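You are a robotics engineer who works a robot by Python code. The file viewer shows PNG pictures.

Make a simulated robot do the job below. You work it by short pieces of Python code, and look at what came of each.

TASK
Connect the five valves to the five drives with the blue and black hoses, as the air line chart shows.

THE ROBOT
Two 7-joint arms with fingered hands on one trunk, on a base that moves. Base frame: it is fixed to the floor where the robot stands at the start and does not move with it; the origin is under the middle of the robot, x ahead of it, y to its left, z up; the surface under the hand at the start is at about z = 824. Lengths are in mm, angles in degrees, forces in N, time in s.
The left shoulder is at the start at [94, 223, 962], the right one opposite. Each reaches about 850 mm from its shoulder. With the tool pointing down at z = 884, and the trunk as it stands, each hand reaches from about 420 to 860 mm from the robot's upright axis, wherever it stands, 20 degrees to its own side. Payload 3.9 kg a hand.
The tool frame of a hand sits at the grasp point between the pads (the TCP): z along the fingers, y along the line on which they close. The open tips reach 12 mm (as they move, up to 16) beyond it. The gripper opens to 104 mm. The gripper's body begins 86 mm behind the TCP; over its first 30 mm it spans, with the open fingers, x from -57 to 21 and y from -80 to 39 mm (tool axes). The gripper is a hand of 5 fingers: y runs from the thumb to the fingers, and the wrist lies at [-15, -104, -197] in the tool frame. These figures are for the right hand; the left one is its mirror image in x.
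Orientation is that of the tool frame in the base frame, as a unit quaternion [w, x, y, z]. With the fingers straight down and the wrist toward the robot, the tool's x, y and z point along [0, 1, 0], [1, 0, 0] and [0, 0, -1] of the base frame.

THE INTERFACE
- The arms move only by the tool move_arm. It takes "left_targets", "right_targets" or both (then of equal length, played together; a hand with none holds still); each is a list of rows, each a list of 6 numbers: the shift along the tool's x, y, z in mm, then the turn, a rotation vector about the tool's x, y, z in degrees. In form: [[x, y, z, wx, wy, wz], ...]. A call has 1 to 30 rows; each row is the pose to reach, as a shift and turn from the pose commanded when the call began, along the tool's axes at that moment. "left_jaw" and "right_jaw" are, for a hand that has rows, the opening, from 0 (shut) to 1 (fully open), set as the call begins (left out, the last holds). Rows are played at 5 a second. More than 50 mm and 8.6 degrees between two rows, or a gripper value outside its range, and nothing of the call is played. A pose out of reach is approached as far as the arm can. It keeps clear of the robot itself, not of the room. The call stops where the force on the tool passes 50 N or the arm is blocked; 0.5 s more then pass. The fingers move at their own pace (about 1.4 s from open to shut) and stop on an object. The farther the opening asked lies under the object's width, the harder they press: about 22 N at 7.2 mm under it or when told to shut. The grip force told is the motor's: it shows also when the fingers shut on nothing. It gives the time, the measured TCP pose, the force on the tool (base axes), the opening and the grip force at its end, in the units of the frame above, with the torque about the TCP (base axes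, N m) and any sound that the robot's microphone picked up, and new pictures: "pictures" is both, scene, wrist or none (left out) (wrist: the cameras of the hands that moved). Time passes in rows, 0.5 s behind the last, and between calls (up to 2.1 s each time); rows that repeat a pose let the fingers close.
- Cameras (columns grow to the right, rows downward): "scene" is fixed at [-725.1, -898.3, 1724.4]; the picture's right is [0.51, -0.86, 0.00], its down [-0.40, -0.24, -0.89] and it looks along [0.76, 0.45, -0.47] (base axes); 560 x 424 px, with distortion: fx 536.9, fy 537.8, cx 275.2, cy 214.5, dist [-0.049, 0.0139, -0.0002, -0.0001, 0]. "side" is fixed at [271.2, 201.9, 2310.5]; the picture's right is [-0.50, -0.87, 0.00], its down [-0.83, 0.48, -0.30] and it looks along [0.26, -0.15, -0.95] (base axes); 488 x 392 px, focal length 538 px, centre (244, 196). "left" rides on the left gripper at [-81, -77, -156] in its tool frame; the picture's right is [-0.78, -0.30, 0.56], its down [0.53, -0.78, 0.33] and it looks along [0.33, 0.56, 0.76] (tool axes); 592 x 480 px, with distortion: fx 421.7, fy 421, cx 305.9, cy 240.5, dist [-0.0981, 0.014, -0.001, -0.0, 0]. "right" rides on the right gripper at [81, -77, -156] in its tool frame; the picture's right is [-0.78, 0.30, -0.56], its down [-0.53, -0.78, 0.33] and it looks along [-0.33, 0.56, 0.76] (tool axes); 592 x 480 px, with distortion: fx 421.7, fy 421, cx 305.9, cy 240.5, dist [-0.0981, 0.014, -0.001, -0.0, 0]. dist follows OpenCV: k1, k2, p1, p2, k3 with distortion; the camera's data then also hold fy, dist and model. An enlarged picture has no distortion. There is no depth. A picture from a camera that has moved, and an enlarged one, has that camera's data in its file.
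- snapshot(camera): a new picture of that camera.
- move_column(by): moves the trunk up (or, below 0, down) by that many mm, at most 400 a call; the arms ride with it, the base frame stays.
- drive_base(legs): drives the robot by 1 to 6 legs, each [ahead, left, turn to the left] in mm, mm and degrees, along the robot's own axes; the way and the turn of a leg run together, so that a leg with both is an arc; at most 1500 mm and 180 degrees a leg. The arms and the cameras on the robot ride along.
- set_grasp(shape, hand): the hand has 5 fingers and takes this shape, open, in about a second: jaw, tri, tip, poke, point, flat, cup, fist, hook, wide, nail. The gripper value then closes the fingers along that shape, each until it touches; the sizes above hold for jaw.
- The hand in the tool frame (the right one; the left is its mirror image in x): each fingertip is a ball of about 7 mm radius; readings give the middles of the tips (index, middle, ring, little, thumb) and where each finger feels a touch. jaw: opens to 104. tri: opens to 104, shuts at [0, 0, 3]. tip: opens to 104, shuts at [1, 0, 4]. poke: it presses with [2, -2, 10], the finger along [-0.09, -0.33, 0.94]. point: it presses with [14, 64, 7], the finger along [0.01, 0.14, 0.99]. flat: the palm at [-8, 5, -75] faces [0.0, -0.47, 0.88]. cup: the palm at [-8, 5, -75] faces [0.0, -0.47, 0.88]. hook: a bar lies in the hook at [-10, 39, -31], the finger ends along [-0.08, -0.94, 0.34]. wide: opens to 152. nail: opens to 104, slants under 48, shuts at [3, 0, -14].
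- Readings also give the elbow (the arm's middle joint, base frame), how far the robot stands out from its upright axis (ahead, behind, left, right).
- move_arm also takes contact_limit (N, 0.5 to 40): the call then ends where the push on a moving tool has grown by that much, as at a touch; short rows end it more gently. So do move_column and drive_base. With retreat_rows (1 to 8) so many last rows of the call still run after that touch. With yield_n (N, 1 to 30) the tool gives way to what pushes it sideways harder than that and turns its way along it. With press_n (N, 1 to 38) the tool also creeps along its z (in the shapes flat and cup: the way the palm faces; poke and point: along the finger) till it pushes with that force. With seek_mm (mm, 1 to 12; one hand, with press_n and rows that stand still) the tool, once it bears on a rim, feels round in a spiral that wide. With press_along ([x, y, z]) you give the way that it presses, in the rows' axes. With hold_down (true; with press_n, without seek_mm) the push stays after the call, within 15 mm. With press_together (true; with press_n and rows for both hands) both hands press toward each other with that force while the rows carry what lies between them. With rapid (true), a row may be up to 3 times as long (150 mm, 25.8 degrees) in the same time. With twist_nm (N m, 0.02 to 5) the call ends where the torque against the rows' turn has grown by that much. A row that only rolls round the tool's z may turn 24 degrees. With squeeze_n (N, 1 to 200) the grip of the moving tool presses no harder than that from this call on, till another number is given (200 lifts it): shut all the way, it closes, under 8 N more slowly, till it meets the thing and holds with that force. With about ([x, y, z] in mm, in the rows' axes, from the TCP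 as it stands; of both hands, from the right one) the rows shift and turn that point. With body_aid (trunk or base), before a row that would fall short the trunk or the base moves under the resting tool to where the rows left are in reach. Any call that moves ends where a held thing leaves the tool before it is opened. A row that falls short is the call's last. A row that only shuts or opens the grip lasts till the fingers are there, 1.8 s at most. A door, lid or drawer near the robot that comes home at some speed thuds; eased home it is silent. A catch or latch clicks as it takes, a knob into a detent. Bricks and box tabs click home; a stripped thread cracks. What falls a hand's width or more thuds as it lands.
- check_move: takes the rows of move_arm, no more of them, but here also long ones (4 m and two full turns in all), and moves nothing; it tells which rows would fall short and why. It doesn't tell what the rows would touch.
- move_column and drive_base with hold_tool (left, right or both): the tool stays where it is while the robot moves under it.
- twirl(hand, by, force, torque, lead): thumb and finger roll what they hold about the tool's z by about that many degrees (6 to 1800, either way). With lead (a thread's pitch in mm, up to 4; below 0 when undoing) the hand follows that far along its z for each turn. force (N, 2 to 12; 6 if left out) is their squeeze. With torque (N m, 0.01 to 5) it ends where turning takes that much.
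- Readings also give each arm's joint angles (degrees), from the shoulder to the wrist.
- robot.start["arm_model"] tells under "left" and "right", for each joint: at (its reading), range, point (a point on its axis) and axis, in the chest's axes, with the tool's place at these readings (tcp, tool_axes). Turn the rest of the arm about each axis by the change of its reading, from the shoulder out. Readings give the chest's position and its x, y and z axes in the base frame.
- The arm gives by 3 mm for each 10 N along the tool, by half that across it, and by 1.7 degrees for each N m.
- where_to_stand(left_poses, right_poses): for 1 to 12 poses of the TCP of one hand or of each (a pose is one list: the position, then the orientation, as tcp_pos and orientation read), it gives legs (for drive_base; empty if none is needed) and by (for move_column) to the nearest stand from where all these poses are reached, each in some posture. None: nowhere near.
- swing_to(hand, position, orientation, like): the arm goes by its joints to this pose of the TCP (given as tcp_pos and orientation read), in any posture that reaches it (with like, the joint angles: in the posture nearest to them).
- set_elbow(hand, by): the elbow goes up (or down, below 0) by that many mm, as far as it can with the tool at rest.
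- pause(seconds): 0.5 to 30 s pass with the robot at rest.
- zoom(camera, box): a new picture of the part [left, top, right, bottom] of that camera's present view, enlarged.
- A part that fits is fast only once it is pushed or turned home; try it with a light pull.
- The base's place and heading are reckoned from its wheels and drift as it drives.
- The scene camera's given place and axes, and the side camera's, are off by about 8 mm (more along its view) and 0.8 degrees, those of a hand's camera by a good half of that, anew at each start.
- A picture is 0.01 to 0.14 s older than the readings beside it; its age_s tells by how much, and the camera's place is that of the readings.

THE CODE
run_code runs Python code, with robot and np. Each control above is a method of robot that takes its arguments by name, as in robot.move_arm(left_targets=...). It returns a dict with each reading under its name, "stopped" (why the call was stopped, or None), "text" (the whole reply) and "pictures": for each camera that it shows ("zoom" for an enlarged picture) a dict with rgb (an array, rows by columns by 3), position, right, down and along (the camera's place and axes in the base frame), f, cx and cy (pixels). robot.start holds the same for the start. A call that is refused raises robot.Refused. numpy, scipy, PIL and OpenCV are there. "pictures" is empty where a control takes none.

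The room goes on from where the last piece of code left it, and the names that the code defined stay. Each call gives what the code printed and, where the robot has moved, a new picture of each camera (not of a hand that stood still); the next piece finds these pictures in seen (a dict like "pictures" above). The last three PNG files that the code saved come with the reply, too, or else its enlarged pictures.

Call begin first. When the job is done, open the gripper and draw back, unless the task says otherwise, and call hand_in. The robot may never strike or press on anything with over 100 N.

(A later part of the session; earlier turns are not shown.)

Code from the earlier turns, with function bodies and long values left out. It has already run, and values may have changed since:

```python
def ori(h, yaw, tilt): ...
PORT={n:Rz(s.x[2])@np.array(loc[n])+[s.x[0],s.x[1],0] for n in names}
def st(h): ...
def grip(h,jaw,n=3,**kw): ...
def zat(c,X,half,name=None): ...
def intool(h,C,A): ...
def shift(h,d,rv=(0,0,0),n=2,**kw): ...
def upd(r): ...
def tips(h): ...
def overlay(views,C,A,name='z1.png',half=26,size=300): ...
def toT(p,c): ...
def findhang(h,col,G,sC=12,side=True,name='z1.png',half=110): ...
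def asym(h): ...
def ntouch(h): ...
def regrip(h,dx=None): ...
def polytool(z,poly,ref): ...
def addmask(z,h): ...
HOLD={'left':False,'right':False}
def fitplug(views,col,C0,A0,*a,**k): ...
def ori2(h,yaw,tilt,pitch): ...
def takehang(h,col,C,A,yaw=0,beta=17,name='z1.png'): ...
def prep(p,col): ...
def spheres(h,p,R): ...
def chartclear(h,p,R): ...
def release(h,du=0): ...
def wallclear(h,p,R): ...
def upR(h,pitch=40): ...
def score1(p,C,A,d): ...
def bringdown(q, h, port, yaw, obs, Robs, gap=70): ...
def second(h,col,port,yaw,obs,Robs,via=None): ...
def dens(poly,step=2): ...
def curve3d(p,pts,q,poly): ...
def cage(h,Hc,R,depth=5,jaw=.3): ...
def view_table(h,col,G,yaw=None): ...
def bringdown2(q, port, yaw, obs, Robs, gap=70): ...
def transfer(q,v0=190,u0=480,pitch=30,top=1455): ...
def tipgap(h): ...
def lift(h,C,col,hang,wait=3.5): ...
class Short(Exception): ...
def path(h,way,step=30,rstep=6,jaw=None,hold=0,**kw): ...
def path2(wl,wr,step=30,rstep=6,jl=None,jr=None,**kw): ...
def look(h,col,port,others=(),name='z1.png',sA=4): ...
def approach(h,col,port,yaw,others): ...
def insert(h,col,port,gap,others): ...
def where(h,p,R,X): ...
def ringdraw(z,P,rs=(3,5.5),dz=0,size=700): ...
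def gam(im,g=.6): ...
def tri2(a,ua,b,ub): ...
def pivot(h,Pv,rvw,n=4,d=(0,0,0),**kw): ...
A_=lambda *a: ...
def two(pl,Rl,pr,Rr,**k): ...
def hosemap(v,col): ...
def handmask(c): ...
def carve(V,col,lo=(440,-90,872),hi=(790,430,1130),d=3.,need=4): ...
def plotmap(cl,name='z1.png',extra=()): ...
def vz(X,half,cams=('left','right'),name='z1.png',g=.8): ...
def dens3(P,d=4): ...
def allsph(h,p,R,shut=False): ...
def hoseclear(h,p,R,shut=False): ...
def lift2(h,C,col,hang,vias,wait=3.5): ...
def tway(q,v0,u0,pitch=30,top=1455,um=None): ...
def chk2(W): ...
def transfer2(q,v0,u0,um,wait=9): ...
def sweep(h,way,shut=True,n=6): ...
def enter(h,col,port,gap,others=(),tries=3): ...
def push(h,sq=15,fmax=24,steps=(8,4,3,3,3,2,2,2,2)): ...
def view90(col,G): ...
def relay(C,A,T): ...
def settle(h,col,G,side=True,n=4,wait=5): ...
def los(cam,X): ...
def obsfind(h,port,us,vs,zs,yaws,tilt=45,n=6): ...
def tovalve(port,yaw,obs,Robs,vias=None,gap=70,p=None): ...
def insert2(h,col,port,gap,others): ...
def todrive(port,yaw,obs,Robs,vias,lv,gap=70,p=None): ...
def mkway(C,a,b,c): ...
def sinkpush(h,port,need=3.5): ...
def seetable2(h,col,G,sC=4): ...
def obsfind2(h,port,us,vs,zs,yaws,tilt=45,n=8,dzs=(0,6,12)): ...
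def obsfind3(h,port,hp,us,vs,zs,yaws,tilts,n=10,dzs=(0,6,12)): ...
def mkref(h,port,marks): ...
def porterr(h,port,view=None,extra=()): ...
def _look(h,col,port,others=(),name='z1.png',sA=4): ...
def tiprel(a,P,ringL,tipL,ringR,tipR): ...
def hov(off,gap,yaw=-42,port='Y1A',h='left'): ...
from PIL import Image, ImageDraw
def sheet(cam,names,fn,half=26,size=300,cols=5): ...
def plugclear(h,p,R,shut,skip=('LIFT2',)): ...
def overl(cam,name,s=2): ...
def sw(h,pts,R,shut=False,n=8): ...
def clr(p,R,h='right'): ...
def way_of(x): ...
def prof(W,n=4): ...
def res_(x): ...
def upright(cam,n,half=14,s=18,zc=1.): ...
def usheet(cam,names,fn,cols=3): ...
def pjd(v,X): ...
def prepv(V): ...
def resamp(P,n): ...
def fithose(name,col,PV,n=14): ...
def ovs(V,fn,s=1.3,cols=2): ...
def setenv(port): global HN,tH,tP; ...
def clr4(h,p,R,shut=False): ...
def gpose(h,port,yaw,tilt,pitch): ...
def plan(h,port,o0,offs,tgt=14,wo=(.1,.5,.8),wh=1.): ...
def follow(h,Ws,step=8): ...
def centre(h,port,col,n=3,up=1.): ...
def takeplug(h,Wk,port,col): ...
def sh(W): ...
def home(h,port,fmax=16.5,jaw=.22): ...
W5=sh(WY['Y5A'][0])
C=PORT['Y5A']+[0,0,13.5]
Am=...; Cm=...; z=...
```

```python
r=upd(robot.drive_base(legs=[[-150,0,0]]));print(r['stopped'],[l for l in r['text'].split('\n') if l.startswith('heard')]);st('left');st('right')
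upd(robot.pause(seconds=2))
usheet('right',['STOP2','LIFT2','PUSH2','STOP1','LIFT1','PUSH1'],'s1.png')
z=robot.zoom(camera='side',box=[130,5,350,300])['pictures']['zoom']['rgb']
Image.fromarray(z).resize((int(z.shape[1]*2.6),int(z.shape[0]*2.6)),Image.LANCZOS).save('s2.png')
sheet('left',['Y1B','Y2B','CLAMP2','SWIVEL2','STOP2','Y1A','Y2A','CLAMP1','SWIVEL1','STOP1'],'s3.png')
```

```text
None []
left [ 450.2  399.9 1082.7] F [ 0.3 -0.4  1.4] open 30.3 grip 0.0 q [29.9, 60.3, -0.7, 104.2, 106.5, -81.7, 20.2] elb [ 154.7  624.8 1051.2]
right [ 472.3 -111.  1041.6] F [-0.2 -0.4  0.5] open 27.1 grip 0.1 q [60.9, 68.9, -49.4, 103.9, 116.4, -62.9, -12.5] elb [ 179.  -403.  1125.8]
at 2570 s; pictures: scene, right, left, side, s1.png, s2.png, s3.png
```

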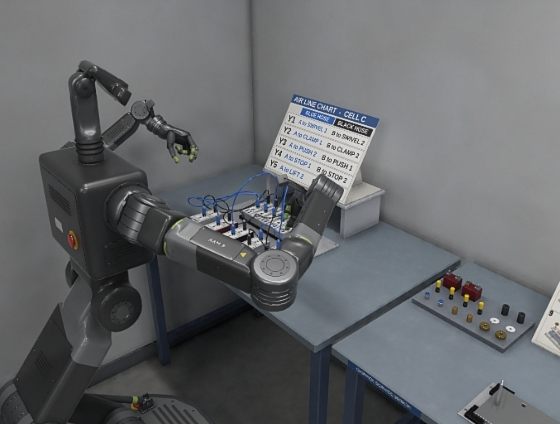

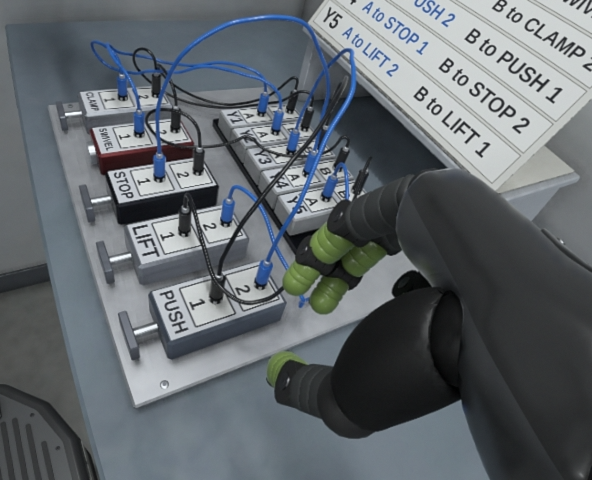

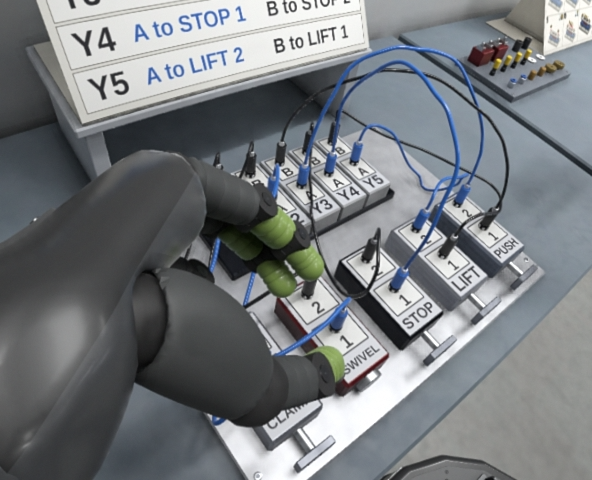

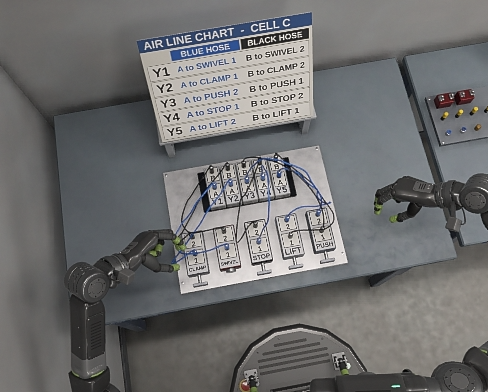

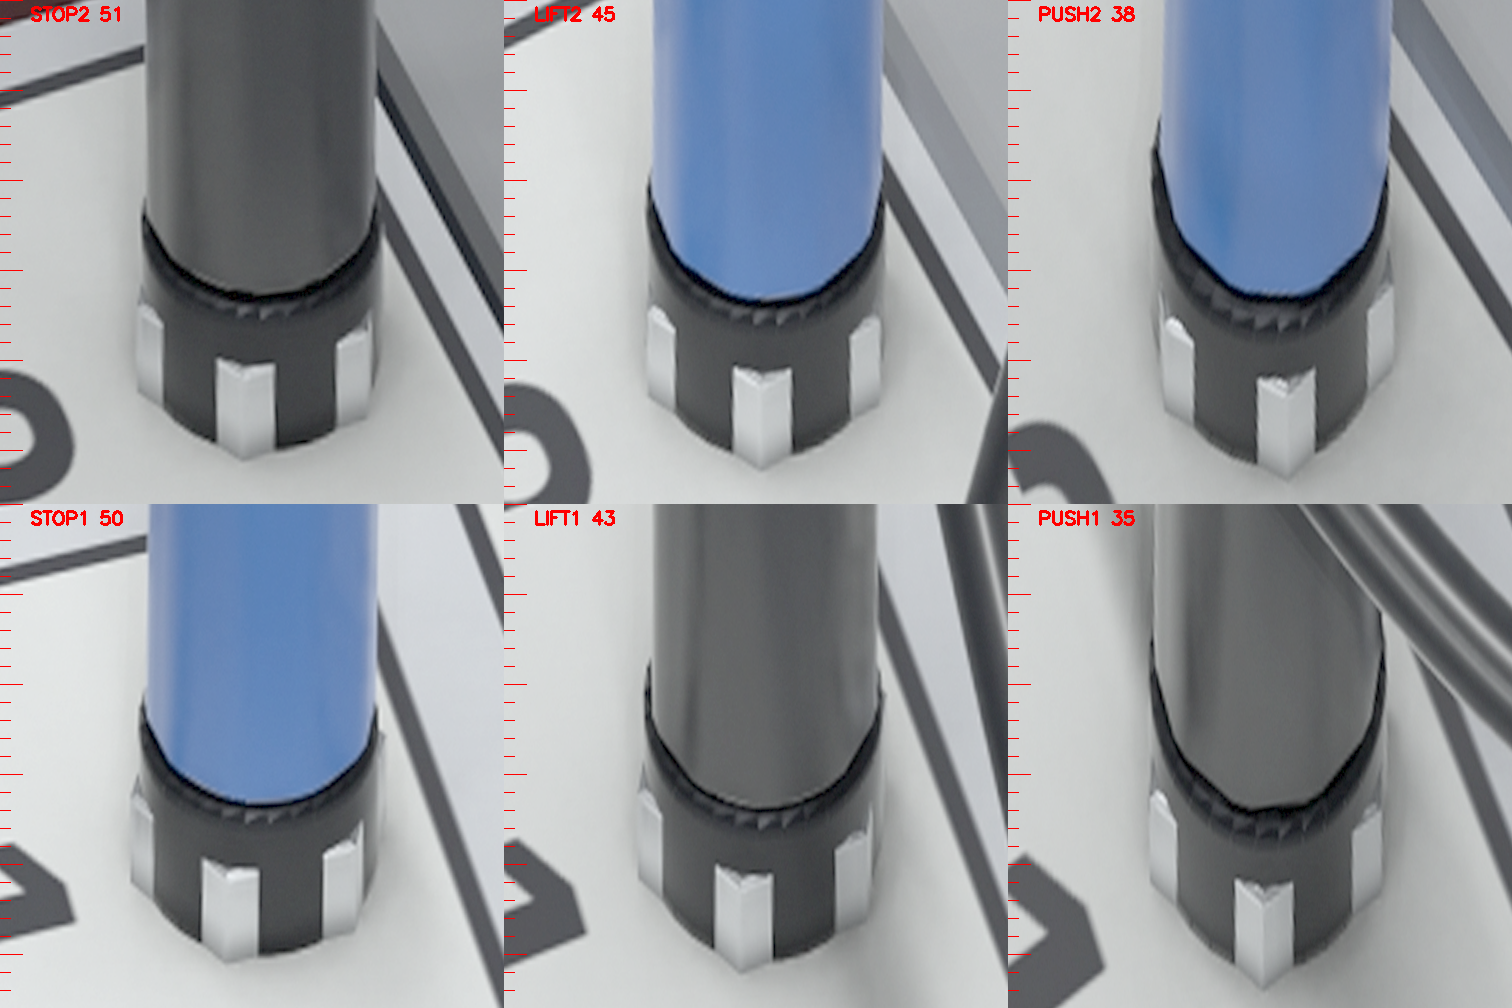

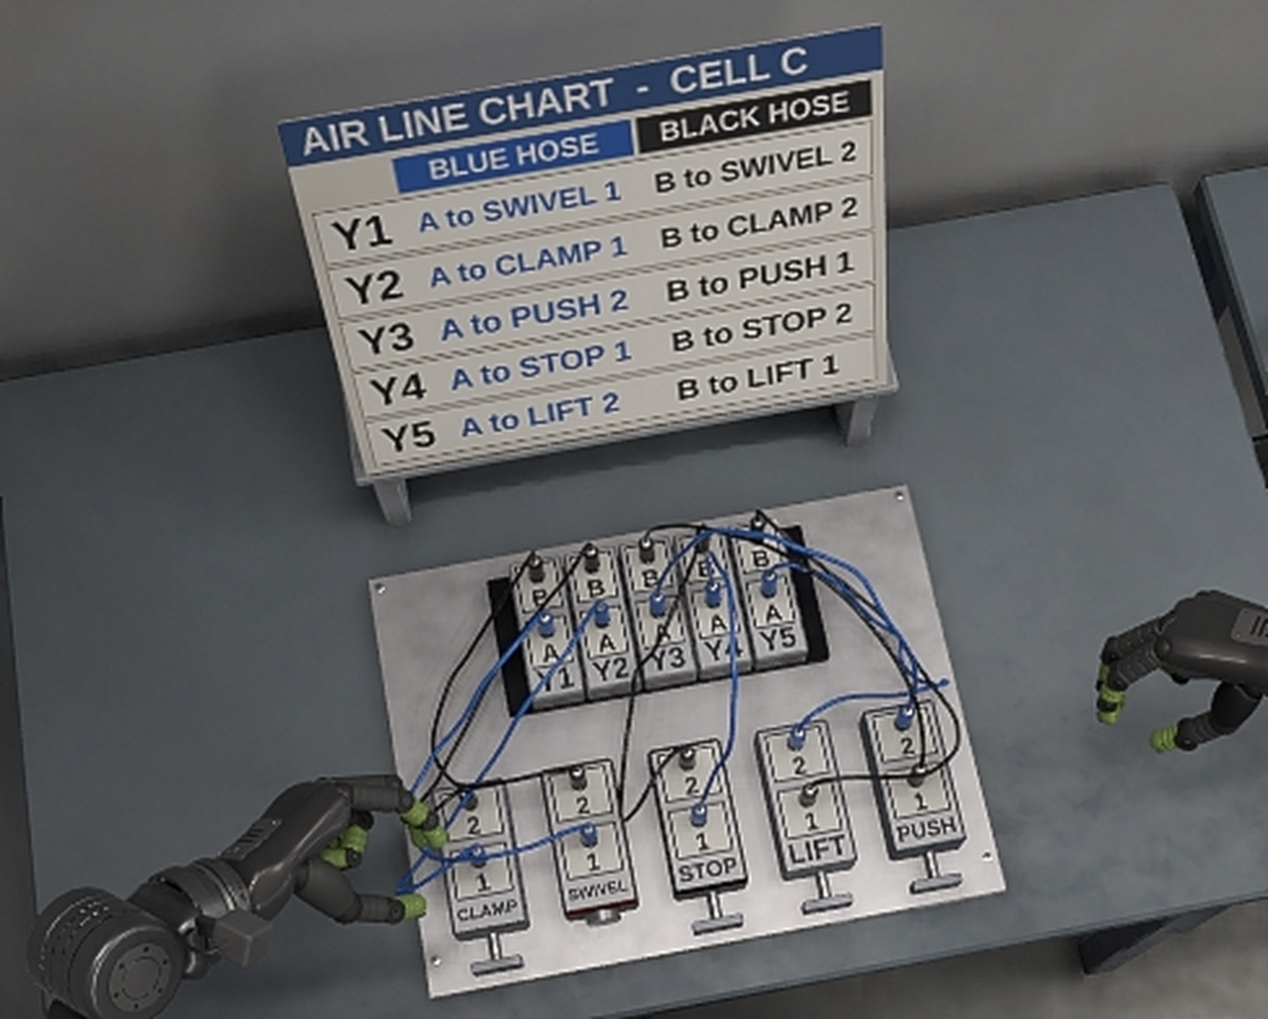

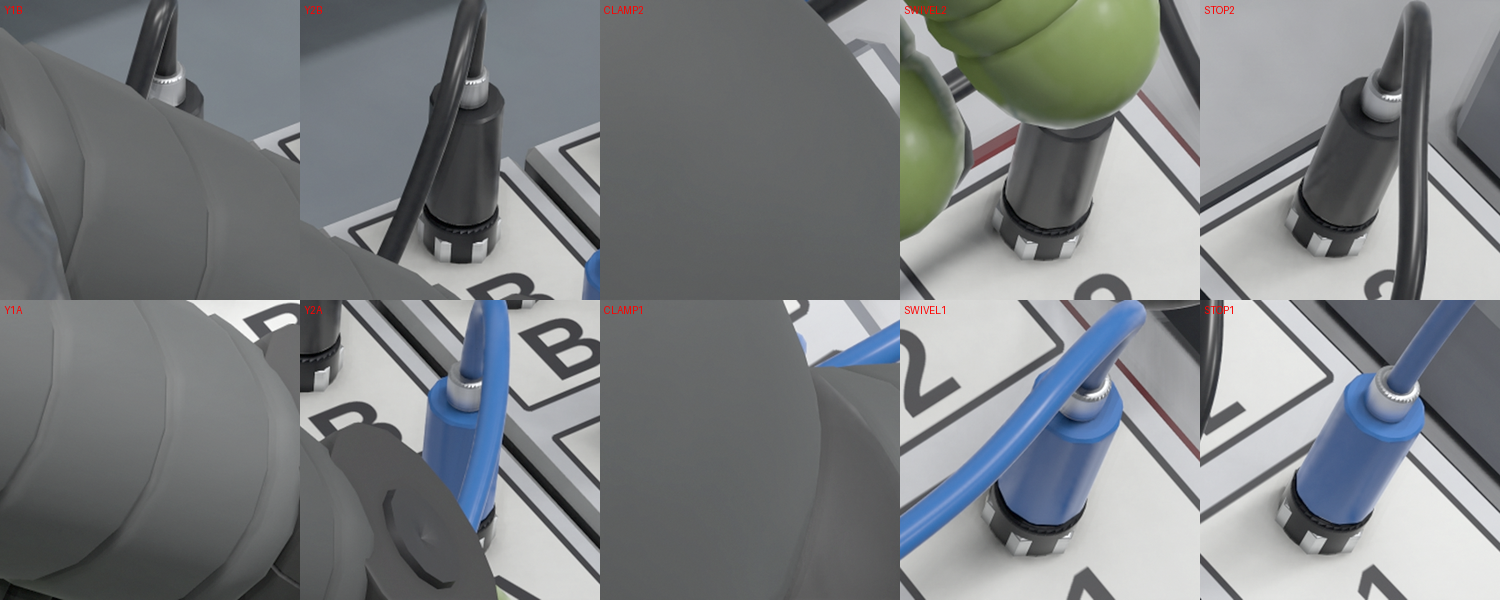

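```python
sheet('right',['Y1A','Y1B','CLAMP1','CLAMP2'],'s1.png',half=26,size=360,cols=4)
r=path('left',[(A_(440,420,1160),ori('left',-15,40))],step=15,contact_limit=6.);print(r['stopped'])
r=path('right',[(A_(450,-120,1150),ori2('right',35,25,10))],step=15,contact_limit=6.);print(r['stopped'])
r=upd(robot.move_arm(left_targets=[[0]*6]*8,right_targets=[[0]*6]*8,left_jaw=1,right_jaw=1))
upd(robot.pause(seconds=3));st('left');st('right')
z=robot.zoom(camera='side',box=[160,135,350,300])['pictures']['zoom']['rgb']
Image.fromarray(z).resize((z.shape[1]*2,z.shape[0]*2),Image.LANCZOS).save('s2.png')
```

```text
None
None
left [ 438.9  421.2 1158.5] F [-0.2  0.6 -0.1] open 102.6 grip 0.0 q [42.0, 66.7, -1.6, 105.5, 107.3, -86.6, 29.6] elb [ 158.   640.7 1096.1]
right [ 450.4 -118.2 1150.2] F [-0.  -1.1  1.2] open 102.7 grip 0.1 q [72.4, 72.7, -43.5, 110.0, 114.1, -69.5, 9.1] elb [ 167.9 -414.2 1158.4]
at 2585 s; pictures: scene, right, left, side, s1.png, s2.png
```

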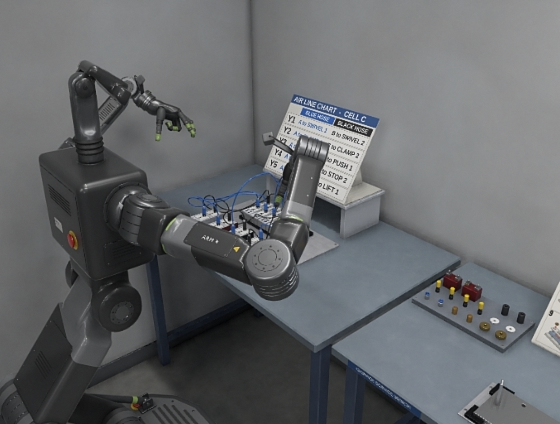

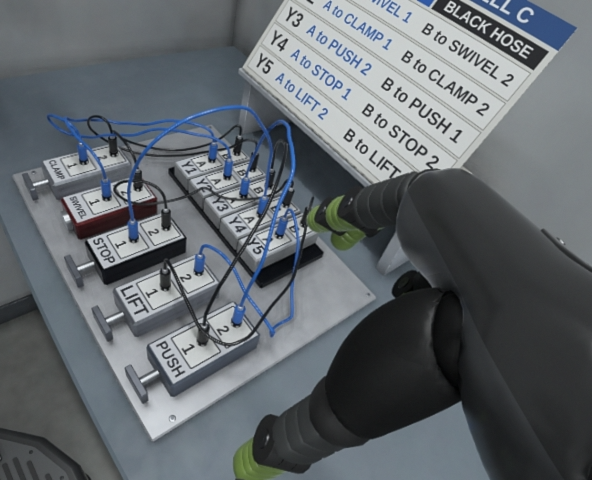

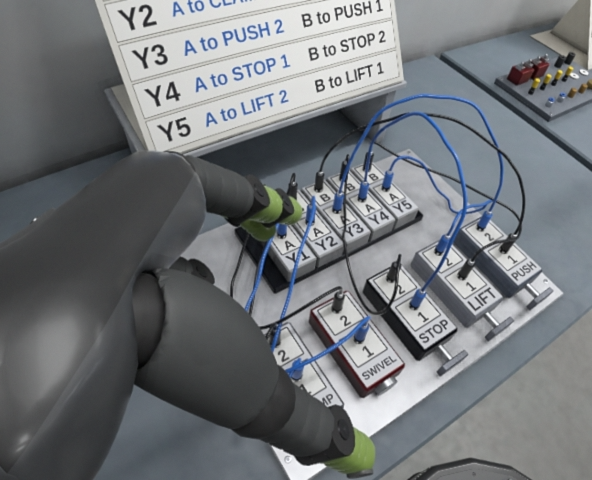

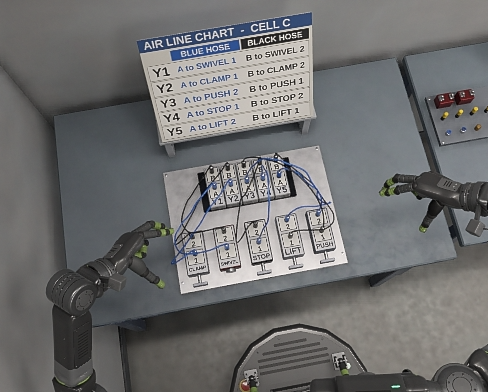

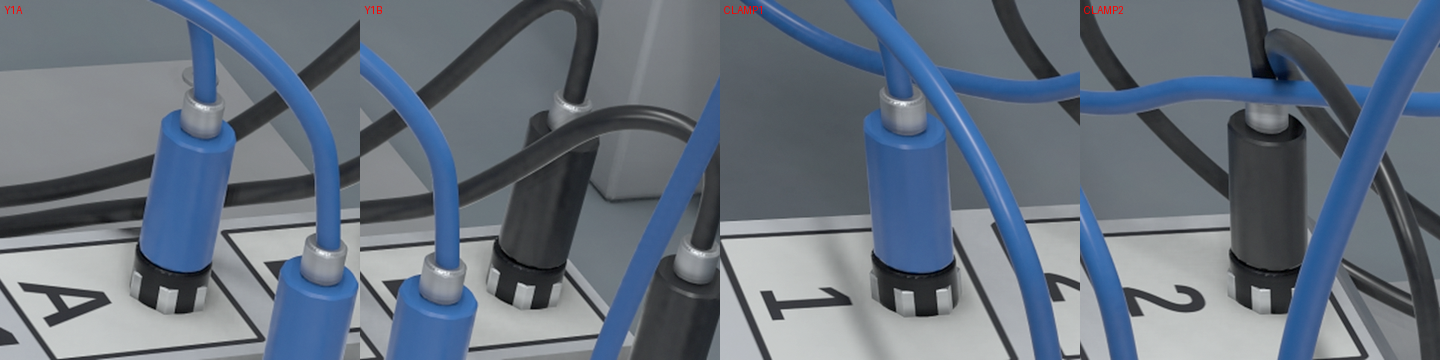

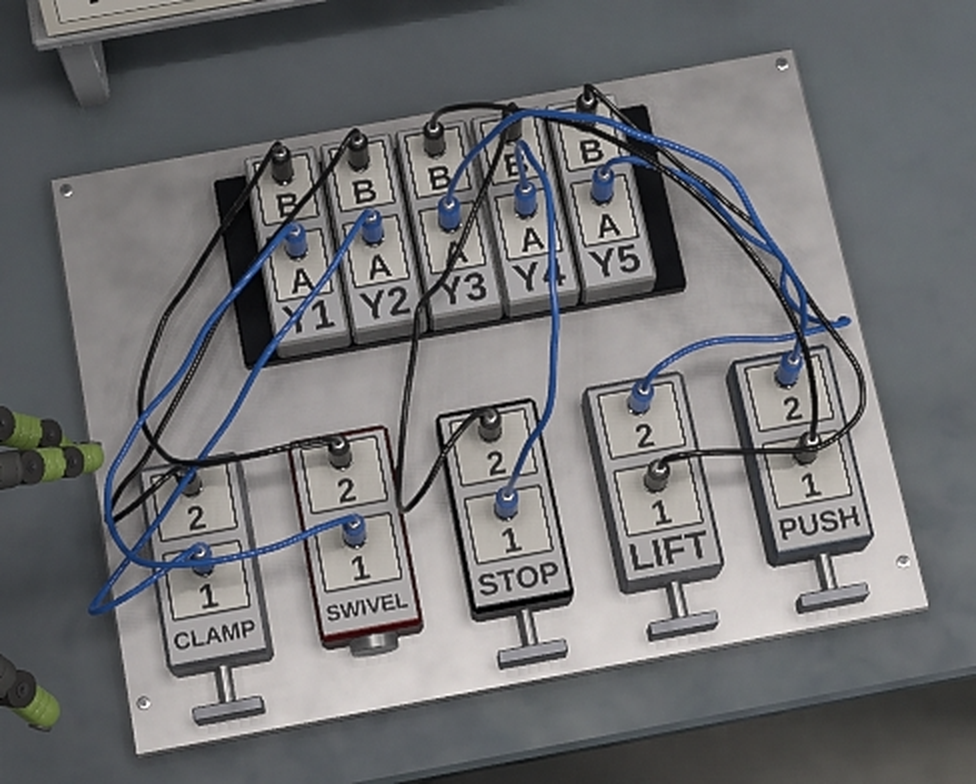

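Request:
hand_in()

```text
Handed in.
```

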